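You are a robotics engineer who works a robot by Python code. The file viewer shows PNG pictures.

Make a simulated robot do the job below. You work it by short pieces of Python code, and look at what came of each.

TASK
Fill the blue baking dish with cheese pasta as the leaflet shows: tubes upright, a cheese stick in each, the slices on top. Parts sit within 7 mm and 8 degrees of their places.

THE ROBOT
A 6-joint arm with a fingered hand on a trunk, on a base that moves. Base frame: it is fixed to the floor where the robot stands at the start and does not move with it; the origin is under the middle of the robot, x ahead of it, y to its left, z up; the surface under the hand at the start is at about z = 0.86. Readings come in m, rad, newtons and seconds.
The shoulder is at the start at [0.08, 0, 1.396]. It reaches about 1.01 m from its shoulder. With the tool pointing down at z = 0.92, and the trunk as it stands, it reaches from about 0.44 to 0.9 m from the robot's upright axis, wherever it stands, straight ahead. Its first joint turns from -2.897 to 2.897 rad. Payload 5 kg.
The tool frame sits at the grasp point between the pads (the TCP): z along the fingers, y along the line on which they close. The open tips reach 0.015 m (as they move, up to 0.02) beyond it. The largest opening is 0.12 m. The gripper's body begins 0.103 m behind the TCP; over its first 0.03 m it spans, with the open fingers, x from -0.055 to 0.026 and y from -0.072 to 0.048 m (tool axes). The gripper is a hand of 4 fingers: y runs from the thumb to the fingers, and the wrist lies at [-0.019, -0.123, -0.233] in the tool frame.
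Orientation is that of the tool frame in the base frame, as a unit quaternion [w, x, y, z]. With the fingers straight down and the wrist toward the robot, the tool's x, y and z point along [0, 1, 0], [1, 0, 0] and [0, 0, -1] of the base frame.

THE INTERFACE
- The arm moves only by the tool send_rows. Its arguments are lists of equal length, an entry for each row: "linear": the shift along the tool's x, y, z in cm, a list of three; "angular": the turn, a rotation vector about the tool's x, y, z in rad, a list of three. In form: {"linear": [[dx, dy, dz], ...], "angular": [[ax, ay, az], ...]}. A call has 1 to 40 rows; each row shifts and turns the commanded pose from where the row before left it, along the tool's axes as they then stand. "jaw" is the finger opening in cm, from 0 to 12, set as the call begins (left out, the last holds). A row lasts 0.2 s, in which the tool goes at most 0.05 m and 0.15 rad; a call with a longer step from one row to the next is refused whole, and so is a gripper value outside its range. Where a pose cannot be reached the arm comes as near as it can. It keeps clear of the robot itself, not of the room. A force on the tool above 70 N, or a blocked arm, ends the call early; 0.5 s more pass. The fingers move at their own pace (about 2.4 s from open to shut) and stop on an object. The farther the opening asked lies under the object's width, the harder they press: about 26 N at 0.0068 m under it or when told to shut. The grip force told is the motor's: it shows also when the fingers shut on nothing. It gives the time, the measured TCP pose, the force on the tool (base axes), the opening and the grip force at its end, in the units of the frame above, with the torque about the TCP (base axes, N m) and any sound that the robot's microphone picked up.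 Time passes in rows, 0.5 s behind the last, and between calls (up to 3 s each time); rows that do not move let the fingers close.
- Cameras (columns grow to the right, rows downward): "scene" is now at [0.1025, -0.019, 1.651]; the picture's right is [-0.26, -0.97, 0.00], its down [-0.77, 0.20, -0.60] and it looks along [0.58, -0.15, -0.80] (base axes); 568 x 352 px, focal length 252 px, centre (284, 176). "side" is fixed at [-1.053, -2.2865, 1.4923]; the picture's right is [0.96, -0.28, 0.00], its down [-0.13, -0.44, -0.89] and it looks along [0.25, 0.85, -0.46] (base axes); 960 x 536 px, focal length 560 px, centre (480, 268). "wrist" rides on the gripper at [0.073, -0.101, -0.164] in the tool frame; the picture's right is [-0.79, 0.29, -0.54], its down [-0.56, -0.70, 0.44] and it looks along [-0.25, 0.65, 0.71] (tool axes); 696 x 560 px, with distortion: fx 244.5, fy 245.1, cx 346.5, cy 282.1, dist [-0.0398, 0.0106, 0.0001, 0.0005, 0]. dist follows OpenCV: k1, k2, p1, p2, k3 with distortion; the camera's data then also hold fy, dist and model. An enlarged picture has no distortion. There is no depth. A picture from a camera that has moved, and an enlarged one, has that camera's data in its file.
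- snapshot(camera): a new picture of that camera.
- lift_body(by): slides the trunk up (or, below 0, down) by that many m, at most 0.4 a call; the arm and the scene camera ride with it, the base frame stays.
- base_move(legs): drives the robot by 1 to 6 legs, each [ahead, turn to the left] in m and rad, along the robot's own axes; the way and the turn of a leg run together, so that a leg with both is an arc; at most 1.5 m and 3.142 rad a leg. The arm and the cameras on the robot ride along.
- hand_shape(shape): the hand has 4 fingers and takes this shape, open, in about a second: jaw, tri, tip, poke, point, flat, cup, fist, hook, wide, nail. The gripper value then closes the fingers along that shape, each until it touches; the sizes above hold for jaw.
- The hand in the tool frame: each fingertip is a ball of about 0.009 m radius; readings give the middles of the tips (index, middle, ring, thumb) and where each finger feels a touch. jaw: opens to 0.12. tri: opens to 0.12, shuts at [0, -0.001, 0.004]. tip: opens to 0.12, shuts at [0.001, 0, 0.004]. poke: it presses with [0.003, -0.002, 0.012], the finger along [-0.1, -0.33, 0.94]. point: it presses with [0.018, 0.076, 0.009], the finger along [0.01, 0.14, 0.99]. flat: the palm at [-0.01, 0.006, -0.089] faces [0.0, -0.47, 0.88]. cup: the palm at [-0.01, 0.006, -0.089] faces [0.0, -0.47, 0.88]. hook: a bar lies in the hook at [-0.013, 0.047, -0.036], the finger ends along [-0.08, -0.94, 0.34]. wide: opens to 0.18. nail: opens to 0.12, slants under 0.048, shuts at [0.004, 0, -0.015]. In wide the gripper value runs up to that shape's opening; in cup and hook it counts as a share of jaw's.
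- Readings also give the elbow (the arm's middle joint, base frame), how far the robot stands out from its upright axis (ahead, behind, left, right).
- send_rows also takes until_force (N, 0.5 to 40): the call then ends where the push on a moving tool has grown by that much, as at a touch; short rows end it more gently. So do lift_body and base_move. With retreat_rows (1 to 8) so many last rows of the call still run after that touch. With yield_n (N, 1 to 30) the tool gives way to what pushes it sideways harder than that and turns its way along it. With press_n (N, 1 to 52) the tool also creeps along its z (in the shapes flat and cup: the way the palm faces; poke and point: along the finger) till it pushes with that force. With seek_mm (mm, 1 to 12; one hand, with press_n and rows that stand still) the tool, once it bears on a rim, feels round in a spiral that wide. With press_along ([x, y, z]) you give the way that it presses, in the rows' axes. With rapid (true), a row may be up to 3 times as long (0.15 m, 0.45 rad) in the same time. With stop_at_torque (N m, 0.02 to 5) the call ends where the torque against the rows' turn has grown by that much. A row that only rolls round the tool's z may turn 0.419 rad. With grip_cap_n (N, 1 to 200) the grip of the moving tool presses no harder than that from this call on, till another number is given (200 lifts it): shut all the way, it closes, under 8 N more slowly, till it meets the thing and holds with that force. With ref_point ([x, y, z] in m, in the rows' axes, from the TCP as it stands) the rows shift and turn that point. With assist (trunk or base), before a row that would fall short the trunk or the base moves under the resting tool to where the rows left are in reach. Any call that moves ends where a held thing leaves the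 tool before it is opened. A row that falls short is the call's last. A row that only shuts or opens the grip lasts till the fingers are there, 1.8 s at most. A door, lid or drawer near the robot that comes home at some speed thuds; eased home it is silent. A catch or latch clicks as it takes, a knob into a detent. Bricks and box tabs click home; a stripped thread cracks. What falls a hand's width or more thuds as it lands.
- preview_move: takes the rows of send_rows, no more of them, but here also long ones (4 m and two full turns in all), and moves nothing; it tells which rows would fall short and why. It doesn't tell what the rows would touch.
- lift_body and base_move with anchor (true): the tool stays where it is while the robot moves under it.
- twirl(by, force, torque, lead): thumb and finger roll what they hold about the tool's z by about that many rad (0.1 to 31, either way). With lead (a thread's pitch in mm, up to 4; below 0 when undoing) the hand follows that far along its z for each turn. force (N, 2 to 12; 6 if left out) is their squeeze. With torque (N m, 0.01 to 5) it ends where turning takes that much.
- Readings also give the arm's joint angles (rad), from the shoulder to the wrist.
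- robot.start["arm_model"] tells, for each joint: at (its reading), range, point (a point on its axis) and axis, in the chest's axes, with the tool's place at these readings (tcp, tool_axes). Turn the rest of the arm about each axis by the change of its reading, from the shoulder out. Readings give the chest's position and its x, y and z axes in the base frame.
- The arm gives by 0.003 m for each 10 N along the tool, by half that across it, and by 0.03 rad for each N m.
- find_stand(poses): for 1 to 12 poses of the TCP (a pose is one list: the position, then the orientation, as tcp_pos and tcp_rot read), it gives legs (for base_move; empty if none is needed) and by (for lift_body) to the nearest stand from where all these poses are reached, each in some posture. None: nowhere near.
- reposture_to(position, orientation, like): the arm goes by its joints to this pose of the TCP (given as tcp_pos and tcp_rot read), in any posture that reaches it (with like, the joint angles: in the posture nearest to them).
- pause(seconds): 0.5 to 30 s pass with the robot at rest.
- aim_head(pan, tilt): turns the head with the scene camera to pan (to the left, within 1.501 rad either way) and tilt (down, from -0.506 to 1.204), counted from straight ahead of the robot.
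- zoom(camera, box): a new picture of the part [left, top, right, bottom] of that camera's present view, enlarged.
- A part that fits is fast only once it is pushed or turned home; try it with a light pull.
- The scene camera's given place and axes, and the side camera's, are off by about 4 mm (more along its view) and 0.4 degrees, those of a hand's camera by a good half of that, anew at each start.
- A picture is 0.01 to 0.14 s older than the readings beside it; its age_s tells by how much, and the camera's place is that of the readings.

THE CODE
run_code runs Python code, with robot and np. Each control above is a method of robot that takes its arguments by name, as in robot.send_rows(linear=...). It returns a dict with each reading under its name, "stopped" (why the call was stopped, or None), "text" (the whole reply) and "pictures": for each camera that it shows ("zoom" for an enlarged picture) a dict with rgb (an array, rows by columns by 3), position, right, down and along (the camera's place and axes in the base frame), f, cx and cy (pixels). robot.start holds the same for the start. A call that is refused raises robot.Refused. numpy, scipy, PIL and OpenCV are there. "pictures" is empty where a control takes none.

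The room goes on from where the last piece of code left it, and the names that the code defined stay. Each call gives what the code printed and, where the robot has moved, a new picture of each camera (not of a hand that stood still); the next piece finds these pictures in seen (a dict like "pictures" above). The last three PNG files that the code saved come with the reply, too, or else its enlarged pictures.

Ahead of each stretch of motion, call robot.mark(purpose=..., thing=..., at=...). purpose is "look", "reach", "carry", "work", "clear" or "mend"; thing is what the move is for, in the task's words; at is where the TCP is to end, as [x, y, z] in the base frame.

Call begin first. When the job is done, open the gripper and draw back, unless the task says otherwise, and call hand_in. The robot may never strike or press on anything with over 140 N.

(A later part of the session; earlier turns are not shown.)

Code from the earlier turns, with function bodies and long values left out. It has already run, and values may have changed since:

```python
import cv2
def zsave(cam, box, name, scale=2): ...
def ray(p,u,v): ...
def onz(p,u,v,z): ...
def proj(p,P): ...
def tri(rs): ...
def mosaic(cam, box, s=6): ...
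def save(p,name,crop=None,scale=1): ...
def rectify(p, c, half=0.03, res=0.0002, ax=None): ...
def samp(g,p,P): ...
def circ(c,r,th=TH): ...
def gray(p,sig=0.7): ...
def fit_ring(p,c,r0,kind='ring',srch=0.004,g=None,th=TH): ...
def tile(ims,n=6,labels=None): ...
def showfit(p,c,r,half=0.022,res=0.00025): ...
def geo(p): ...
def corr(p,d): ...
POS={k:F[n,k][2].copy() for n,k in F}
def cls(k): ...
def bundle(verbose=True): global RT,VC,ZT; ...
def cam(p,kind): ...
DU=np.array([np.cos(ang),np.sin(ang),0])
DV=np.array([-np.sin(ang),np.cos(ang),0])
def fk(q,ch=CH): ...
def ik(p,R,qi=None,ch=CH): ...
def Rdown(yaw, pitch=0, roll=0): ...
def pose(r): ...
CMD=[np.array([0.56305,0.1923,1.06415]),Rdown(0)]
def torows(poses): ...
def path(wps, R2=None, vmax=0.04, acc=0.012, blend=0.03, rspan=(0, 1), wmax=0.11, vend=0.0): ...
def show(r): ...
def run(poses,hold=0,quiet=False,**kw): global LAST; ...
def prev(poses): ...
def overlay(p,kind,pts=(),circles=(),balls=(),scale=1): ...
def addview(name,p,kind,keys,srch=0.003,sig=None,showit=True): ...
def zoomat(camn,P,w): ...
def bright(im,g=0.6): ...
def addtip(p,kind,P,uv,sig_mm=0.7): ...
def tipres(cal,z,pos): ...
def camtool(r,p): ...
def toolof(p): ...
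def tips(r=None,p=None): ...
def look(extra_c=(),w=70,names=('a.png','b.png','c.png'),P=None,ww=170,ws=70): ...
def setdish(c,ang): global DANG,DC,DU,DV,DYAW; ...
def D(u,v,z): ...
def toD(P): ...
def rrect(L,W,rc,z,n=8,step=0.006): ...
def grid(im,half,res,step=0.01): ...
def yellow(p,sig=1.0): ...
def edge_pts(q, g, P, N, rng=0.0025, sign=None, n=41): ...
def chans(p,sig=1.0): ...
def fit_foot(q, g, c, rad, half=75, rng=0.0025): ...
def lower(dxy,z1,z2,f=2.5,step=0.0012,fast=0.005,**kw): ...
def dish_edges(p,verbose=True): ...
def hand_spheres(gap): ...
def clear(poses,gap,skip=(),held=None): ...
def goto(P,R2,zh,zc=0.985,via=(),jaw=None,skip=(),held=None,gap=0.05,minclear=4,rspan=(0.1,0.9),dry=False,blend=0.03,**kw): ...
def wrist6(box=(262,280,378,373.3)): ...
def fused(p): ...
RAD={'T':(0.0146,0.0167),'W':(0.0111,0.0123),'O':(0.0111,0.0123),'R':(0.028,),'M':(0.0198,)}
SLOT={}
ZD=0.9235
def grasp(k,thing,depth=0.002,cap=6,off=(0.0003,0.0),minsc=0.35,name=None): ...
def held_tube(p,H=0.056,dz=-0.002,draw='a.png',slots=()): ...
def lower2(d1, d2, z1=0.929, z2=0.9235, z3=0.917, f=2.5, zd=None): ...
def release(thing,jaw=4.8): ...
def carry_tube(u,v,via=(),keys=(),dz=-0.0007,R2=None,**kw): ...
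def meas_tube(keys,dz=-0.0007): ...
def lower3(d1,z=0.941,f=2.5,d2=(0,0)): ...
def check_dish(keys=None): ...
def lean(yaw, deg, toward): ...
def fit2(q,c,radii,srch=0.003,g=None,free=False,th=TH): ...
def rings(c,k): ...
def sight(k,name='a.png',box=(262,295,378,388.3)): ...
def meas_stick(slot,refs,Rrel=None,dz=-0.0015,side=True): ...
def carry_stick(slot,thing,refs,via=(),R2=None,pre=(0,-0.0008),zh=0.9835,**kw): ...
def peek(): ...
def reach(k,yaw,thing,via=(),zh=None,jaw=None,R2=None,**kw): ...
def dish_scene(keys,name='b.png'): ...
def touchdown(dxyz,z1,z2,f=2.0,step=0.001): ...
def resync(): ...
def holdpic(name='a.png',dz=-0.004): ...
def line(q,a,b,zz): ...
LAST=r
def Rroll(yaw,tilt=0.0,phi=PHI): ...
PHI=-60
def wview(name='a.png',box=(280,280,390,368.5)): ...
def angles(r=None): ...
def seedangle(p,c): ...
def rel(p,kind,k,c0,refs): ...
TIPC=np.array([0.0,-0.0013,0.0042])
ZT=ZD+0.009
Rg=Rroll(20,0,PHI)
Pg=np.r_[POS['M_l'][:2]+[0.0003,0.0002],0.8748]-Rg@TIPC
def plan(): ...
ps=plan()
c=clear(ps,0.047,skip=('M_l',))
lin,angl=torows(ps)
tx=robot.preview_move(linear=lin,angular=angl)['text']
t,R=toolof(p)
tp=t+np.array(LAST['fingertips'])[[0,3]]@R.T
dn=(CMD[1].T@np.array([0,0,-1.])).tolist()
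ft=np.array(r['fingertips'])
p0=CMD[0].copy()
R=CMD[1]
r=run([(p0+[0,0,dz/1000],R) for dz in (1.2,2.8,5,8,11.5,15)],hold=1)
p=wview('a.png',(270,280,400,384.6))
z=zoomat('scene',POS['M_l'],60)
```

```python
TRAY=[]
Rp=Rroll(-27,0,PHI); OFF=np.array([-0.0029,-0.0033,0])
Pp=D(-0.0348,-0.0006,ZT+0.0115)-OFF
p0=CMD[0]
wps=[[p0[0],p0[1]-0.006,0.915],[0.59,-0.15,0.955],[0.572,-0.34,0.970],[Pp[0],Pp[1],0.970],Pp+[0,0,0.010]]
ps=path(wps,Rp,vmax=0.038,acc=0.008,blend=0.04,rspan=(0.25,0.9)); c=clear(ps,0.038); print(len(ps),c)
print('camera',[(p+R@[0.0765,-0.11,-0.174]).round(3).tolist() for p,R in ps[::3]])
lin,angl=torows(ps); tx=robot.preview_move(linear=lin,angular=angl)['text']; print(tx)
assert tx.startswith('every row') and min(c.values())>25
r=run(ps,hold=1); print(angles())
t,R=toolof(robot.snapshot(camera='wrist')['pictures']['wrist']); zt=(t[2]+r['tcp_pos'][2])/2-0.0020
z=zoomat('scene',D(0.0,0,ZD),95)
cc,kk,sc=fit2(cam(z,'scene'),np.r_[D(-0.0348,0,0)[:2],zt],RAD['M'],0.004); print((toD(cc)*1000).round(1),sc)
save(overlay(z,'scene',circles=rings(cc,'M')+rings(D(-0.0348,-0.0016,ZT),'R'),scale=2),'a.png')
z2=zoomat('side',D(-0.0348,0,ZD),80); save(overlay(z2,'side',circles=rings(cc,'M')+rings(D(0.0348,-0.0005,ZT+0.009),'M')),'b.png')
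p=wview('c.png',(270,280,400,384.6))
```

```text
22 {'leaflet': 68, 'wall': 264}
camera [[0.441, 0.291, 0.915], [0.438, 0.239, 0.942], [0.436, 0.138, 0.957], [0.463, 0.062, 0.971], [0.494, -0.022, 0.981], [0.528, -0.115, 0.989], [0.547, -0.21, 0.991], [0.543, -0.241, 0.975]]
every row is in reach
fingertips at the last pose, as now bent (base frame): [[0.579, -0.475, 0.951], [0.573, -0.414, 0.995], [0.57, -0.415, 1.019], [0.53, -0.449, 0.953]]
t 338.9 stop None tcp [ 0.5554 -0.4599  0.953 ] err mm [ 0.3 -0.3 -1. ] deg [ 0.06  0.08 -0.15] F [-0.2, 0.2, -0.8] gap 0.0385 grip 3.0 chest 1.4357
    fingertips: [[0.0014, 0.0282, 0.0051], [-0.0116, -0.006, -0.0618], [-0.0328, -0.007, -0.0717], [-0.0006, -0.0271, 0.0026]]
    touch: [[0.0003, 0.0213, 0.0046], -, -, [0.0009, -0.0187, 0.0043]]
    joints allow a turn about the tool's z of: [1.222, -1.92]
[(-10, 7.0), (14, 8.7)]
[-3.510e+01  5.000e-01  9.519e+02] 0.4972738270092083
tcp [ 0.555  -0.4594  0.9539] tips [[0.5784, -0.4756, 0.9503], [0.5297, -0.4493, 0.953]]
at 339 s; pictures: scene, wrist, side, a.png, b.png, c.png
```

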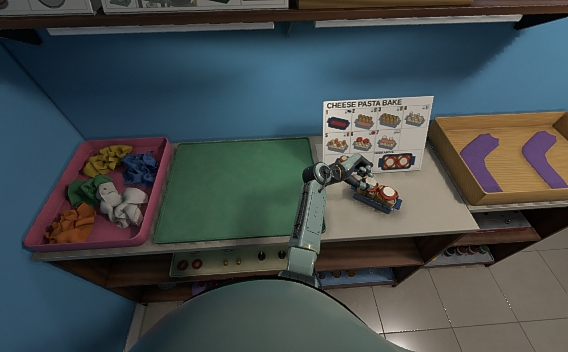

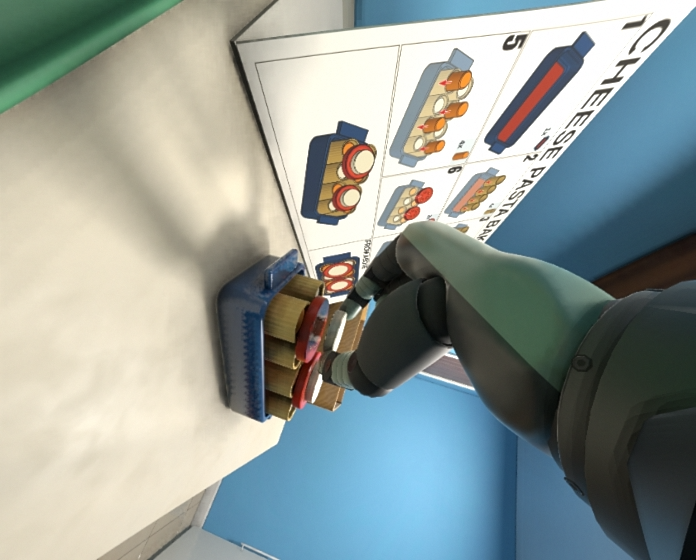

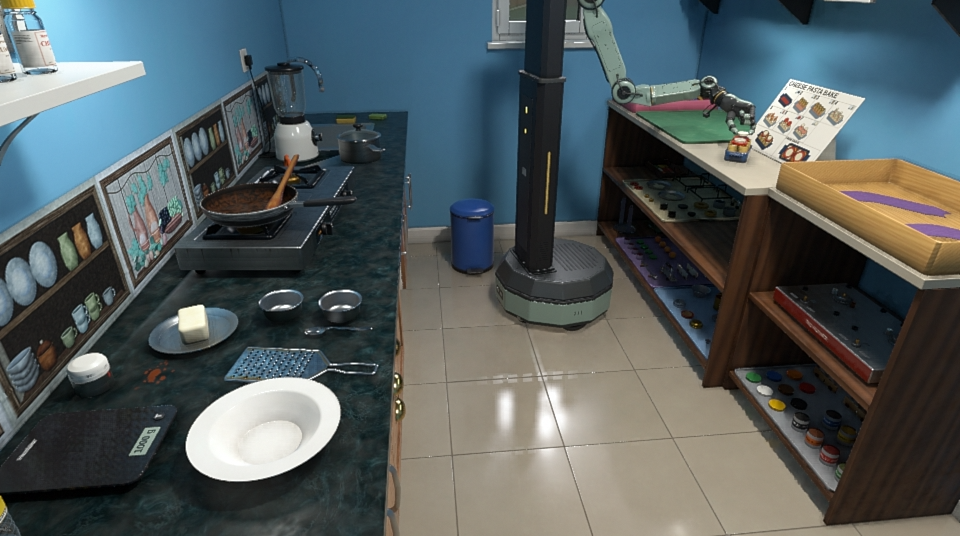

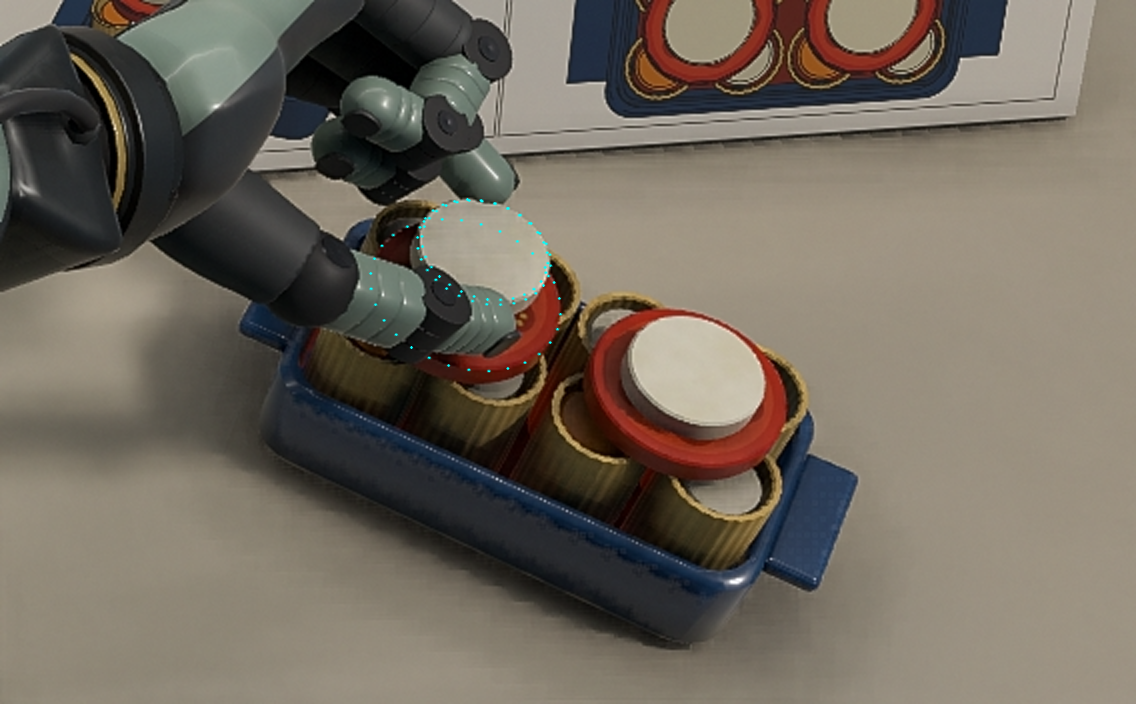

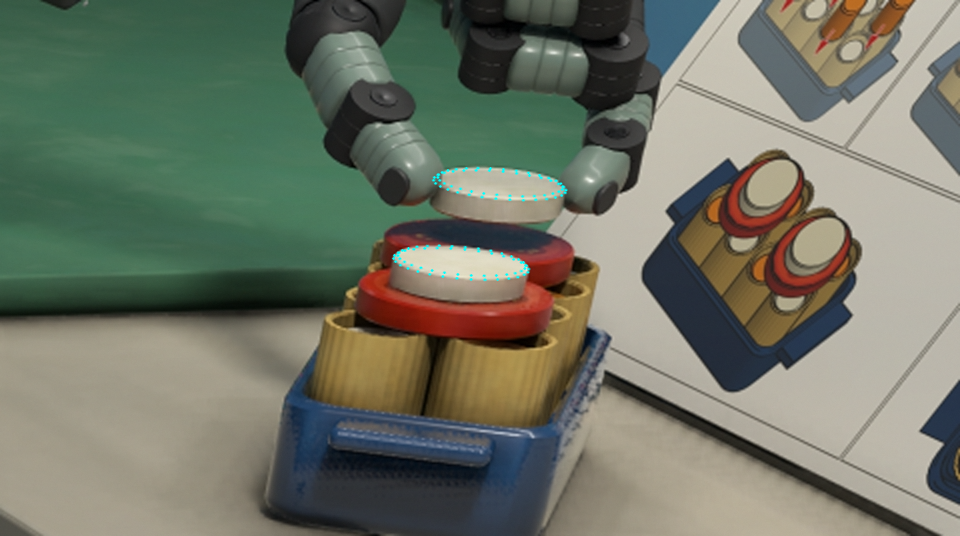

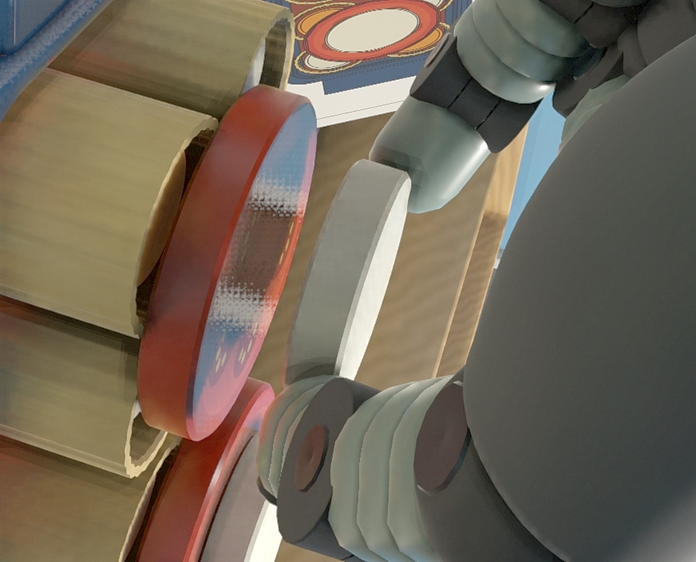

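```python
z0=CMD[0][2]
r=touchdown(0.0002*DU-0.0008*DV,z0-0.0075,z0-0.0125,f=1.3,step=0.001)
print(angles(), r['wrist_torque'])
holdpic('b.png',0.004)
p=wview('a.png',(270,280,400,384.6))
```

```text
t 340.9 stop stopped in row 7: the force on the tool changed by as much as was asked; the commanded pose now lies on the row's line, as far along as the tool got tcp [ 0.5555 -0.4587  0.9443] err mm [1.1 0.4 2.8] deg [-0.05  0.08 -0.05] F [-0.5, 0.0, 1.0] gap 0.0385 grip 2.7 chest 1.4357
    fingertips: [[-0.0006, 0.0284, 0.0052], [-0.0116, -0.006, -0.0618], [-0.0328, -0.007, -0.0717], [-0.0009, -0.0265, 0.0029]]
    touch: [[0.0026, 0.0213, 0.0051], -, -, [0.0009, -0.0186, 0.0041]]
    joints allow a turn about the tool's z of: [1.222, -1.92]
    stopped in row 7: the force on the tool changed by as much as was asked; the commanded pose now lies on the row's line, as far along as the tool got
STOPPED; CMD set to measured
[(20, 7.8), (15, 8.2)] [0.01, -0.02, 0.0]
tcp [ 0.5542 -0.4588  0.9443] tips [[0.5773, -0.476, 0.9424], [0.5293, -0.4493, 0.9435]]
at 341 s; pictures: scene, wrist, side, b.png, a.png
```

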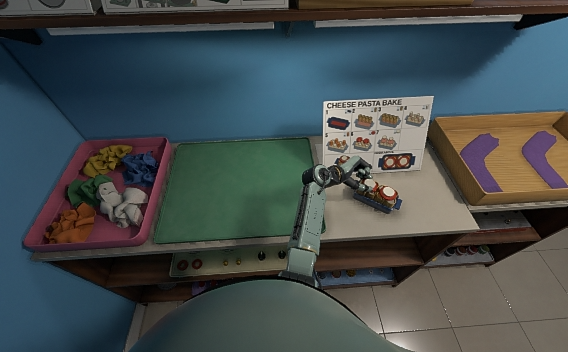

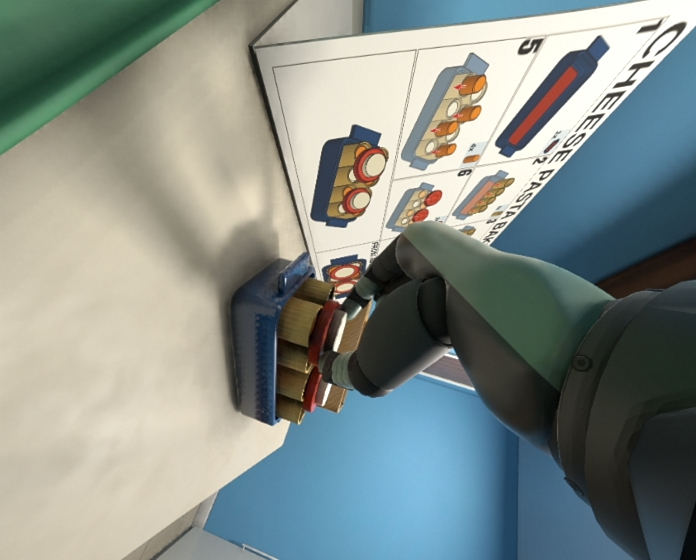

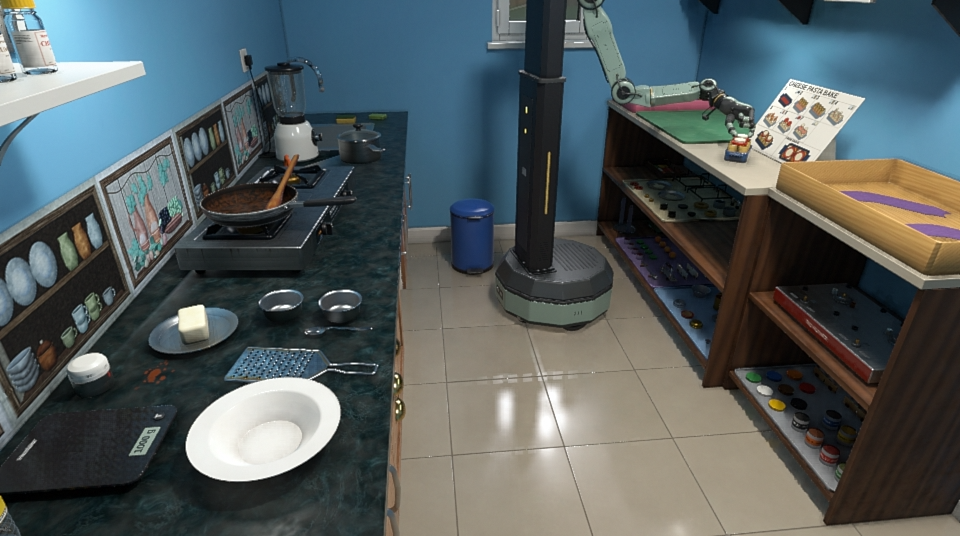

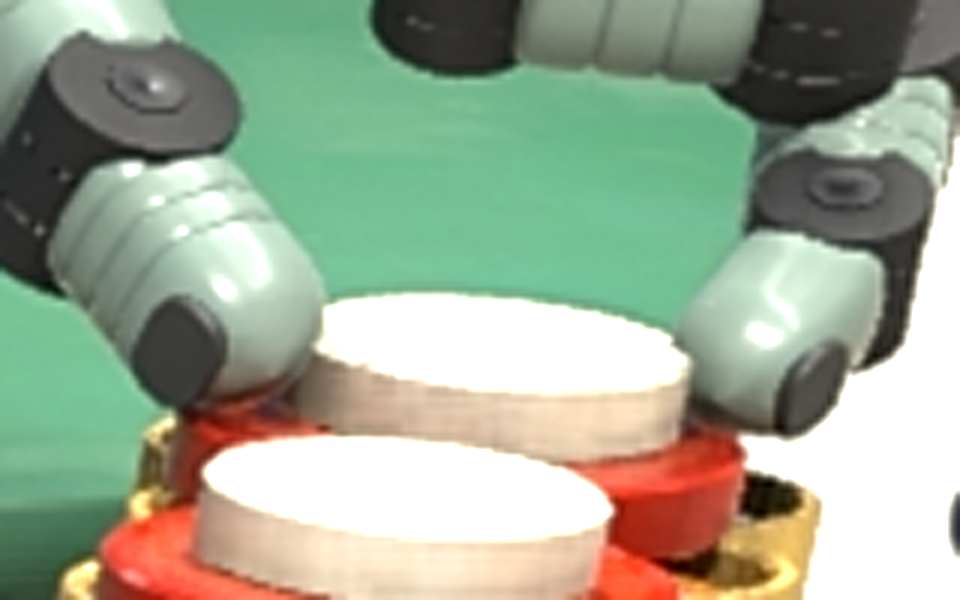

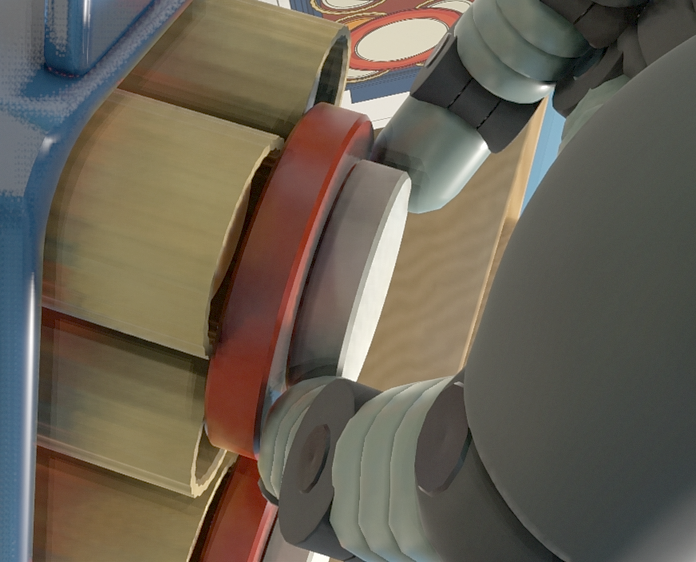

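```python
Pe=np.array([0.57,-0.21,1.03])
robot.mark(purpose='clear',thing='white cheese slice',at=Pe.tolist())
run([(CMD[0]+[0,0,0.0012],CMD[1])],quiet=True)
run([],hold=1,jaw=5.2,quiet=True)
p0=CMD[0]
ps=path([[p0[0],p0[1],0.995],Pe],Rroll(-15,0,-45),vmax=0.045,acc=0.012,blend=0.03,rspan=(0.2,1.0)); print(len(ps),clear(ps,0.09))
lin,angl=torows(ps); tx=robot.preview_move(linear=lin,angular=angl)['text']; print(tx)
assert tx.startswith('every row')
r=run(ps,hold=1,jaw=9)
z=zoomat('scene',D(0.0,0,ZD),95)
for u in (-0.0348,0.0348):
    for k,zz in (('R',ZT),('M',ZT+0.009)):
        cc,kk,sc=fit2(cam(z,'scene'),D(u,0,zz),RAD[k],0.004); print(k,(toD(cc)*1000).round(1).tolist(),round(sc,2))
cs=[(D(*SLOT[s],ZD),0.0167) for s in SLOT]
save(overlay(z,'scene',circles=cs,scale=2),'a.png')
z2=zoomat('side',D(0,0,0.91),80); save(z2['rgb'],'b.png')
z3=robot.zoom(camera='scene',box=[300,90,500,214])['pictures']['zoom']; save(cv2.resize(z3['rgb'],None,fx=2,fy=2,interpolation=cv2.INTER_CUBIC),'c.png')
```

```text
10 {'leaflet': 55, 'wall': 249}
every row is in reach
fingertips at the last pose, as now bent (base frame): [[0.604, -0.221, 1.024], [0.574, -0.177, 1.075], [0.569, -0.184, 1.098], [0.535, -0.202, 1.026]]
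t 345.5 stop None tcp [ 0.5711 -0.2077  1.0254] err mm [ 1.1  2.3 -4.6] deg [-0.16 -0.07 -0.1 ] F [-0.6, -0.4, -0.8] gap 0.0889 grip 0.1 chest 1.4357
    fingertips: [[0.0004, 0.0548, 0.0053], [-0.0117, -0.0049, -0.0555], [-0.0323, -0.0088, -0.0663], [0.0, -0.0554, 0.0029]]
    joints allow a turn about the tool's z of: [1.745, -1.047]
R [-35.1, -1.7, 932.5] 0.87
M [-35.6, -0.3, 941.5] 0.7
R [35.4, 0.4, 932.5] 0.93
M [34.7, -0.3, 941.5] 0.79
at 345 s; pictures: scene, wrist, side, a.png, b.png, c.png
```

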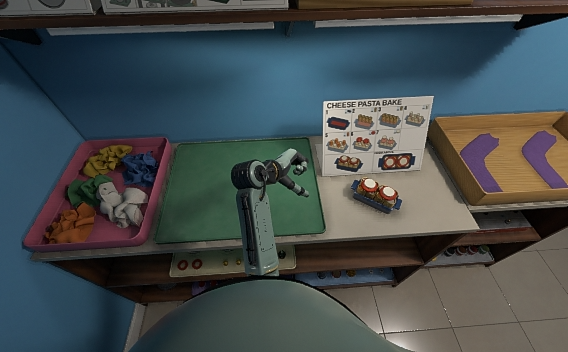

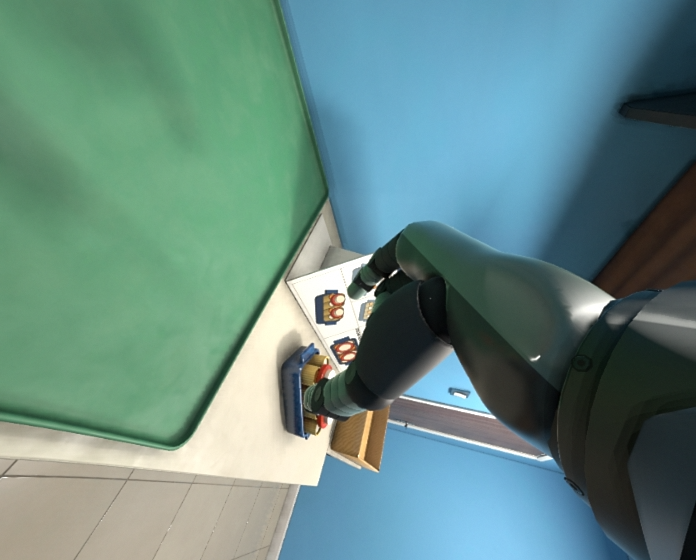

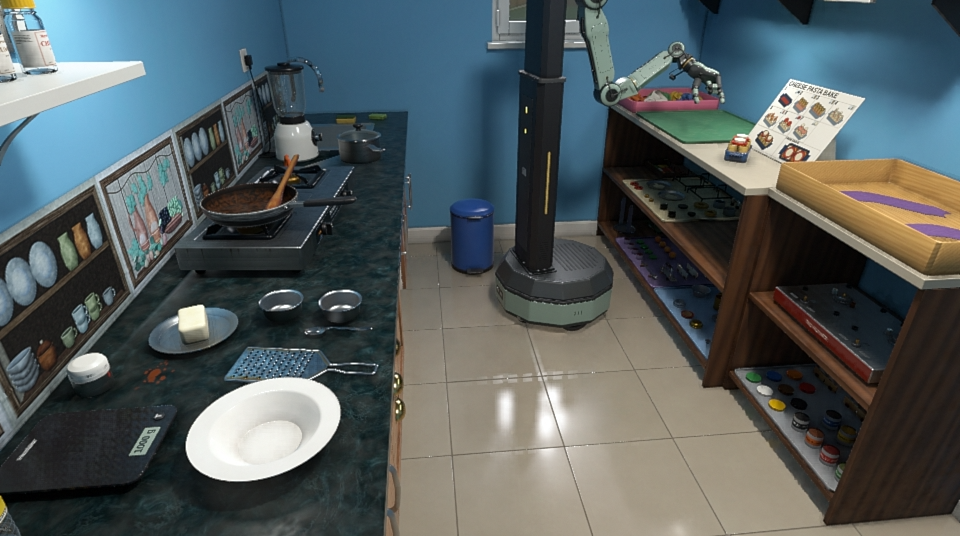

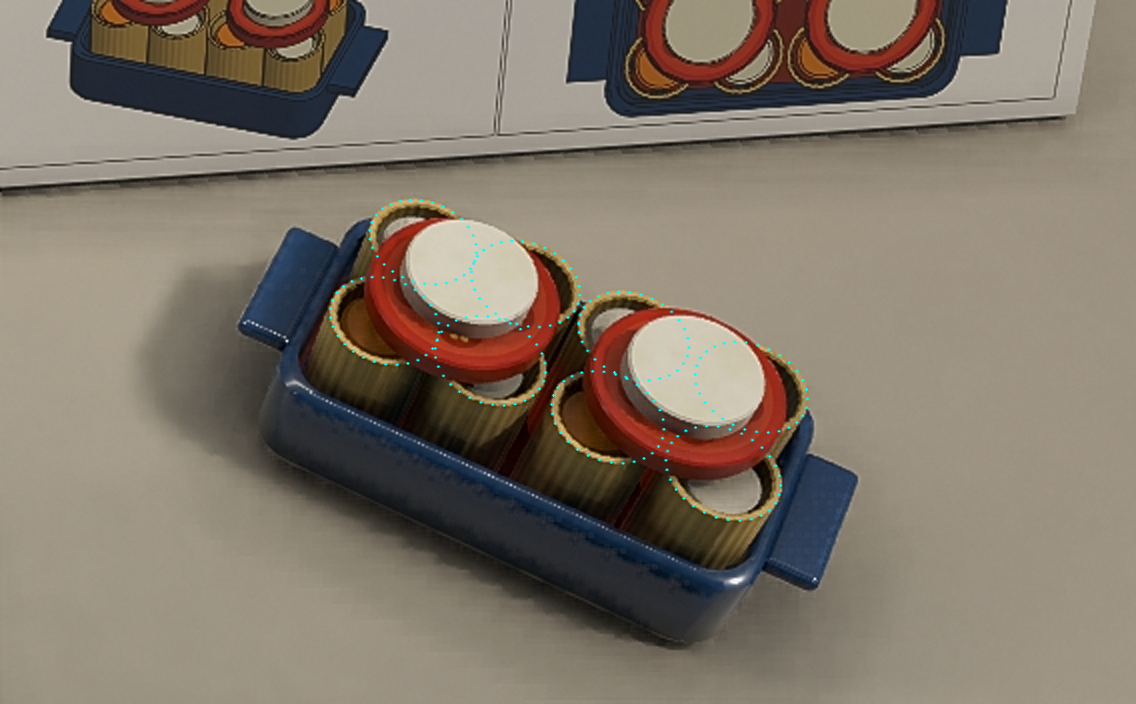

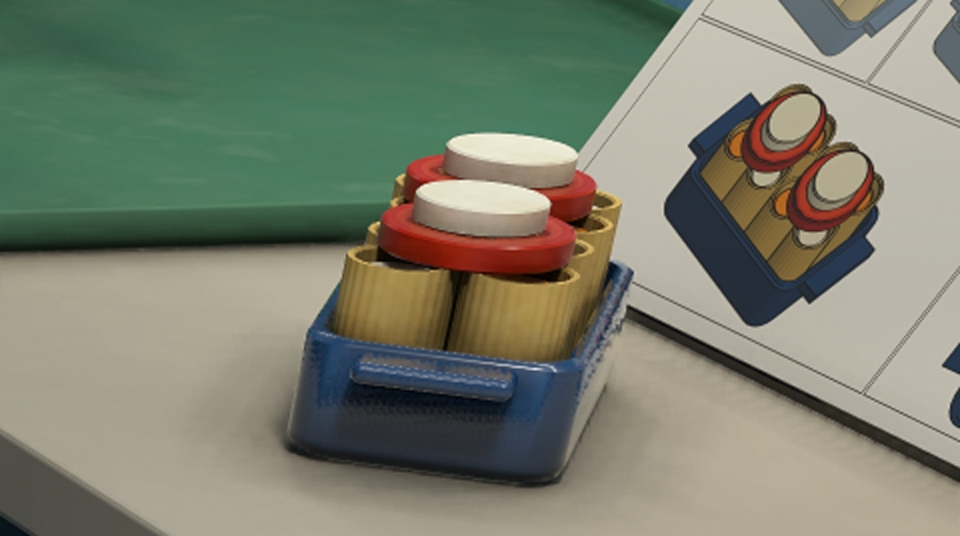

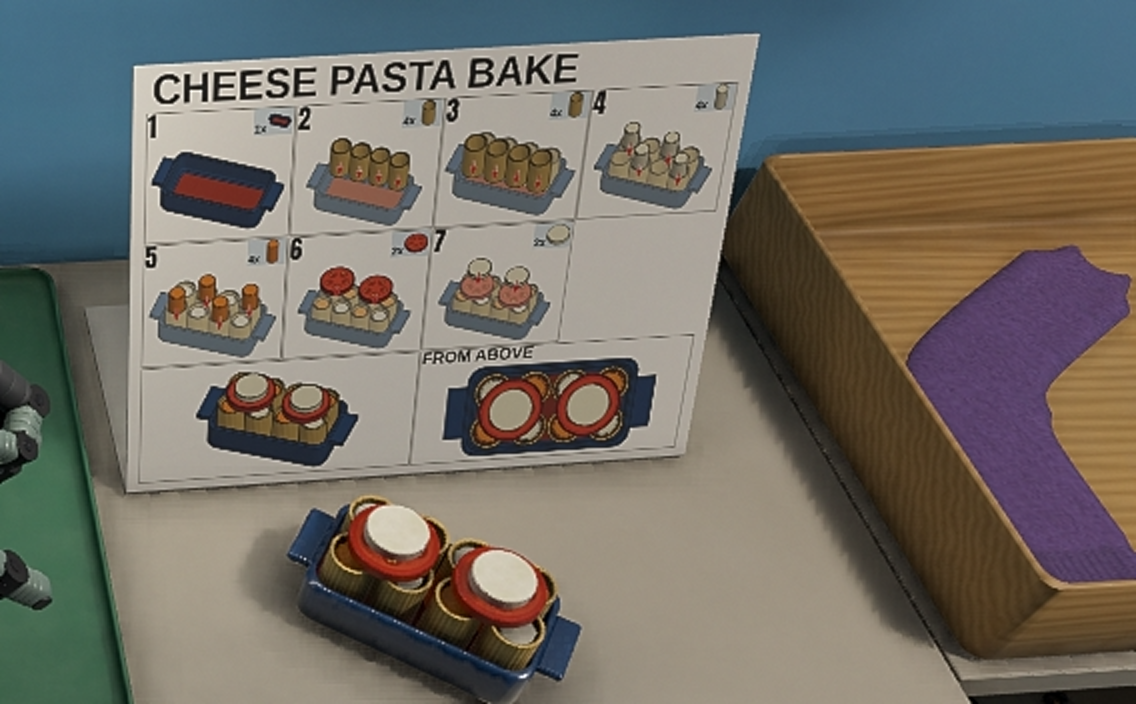

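Request:
hand_in()

```text
Handed in.
```

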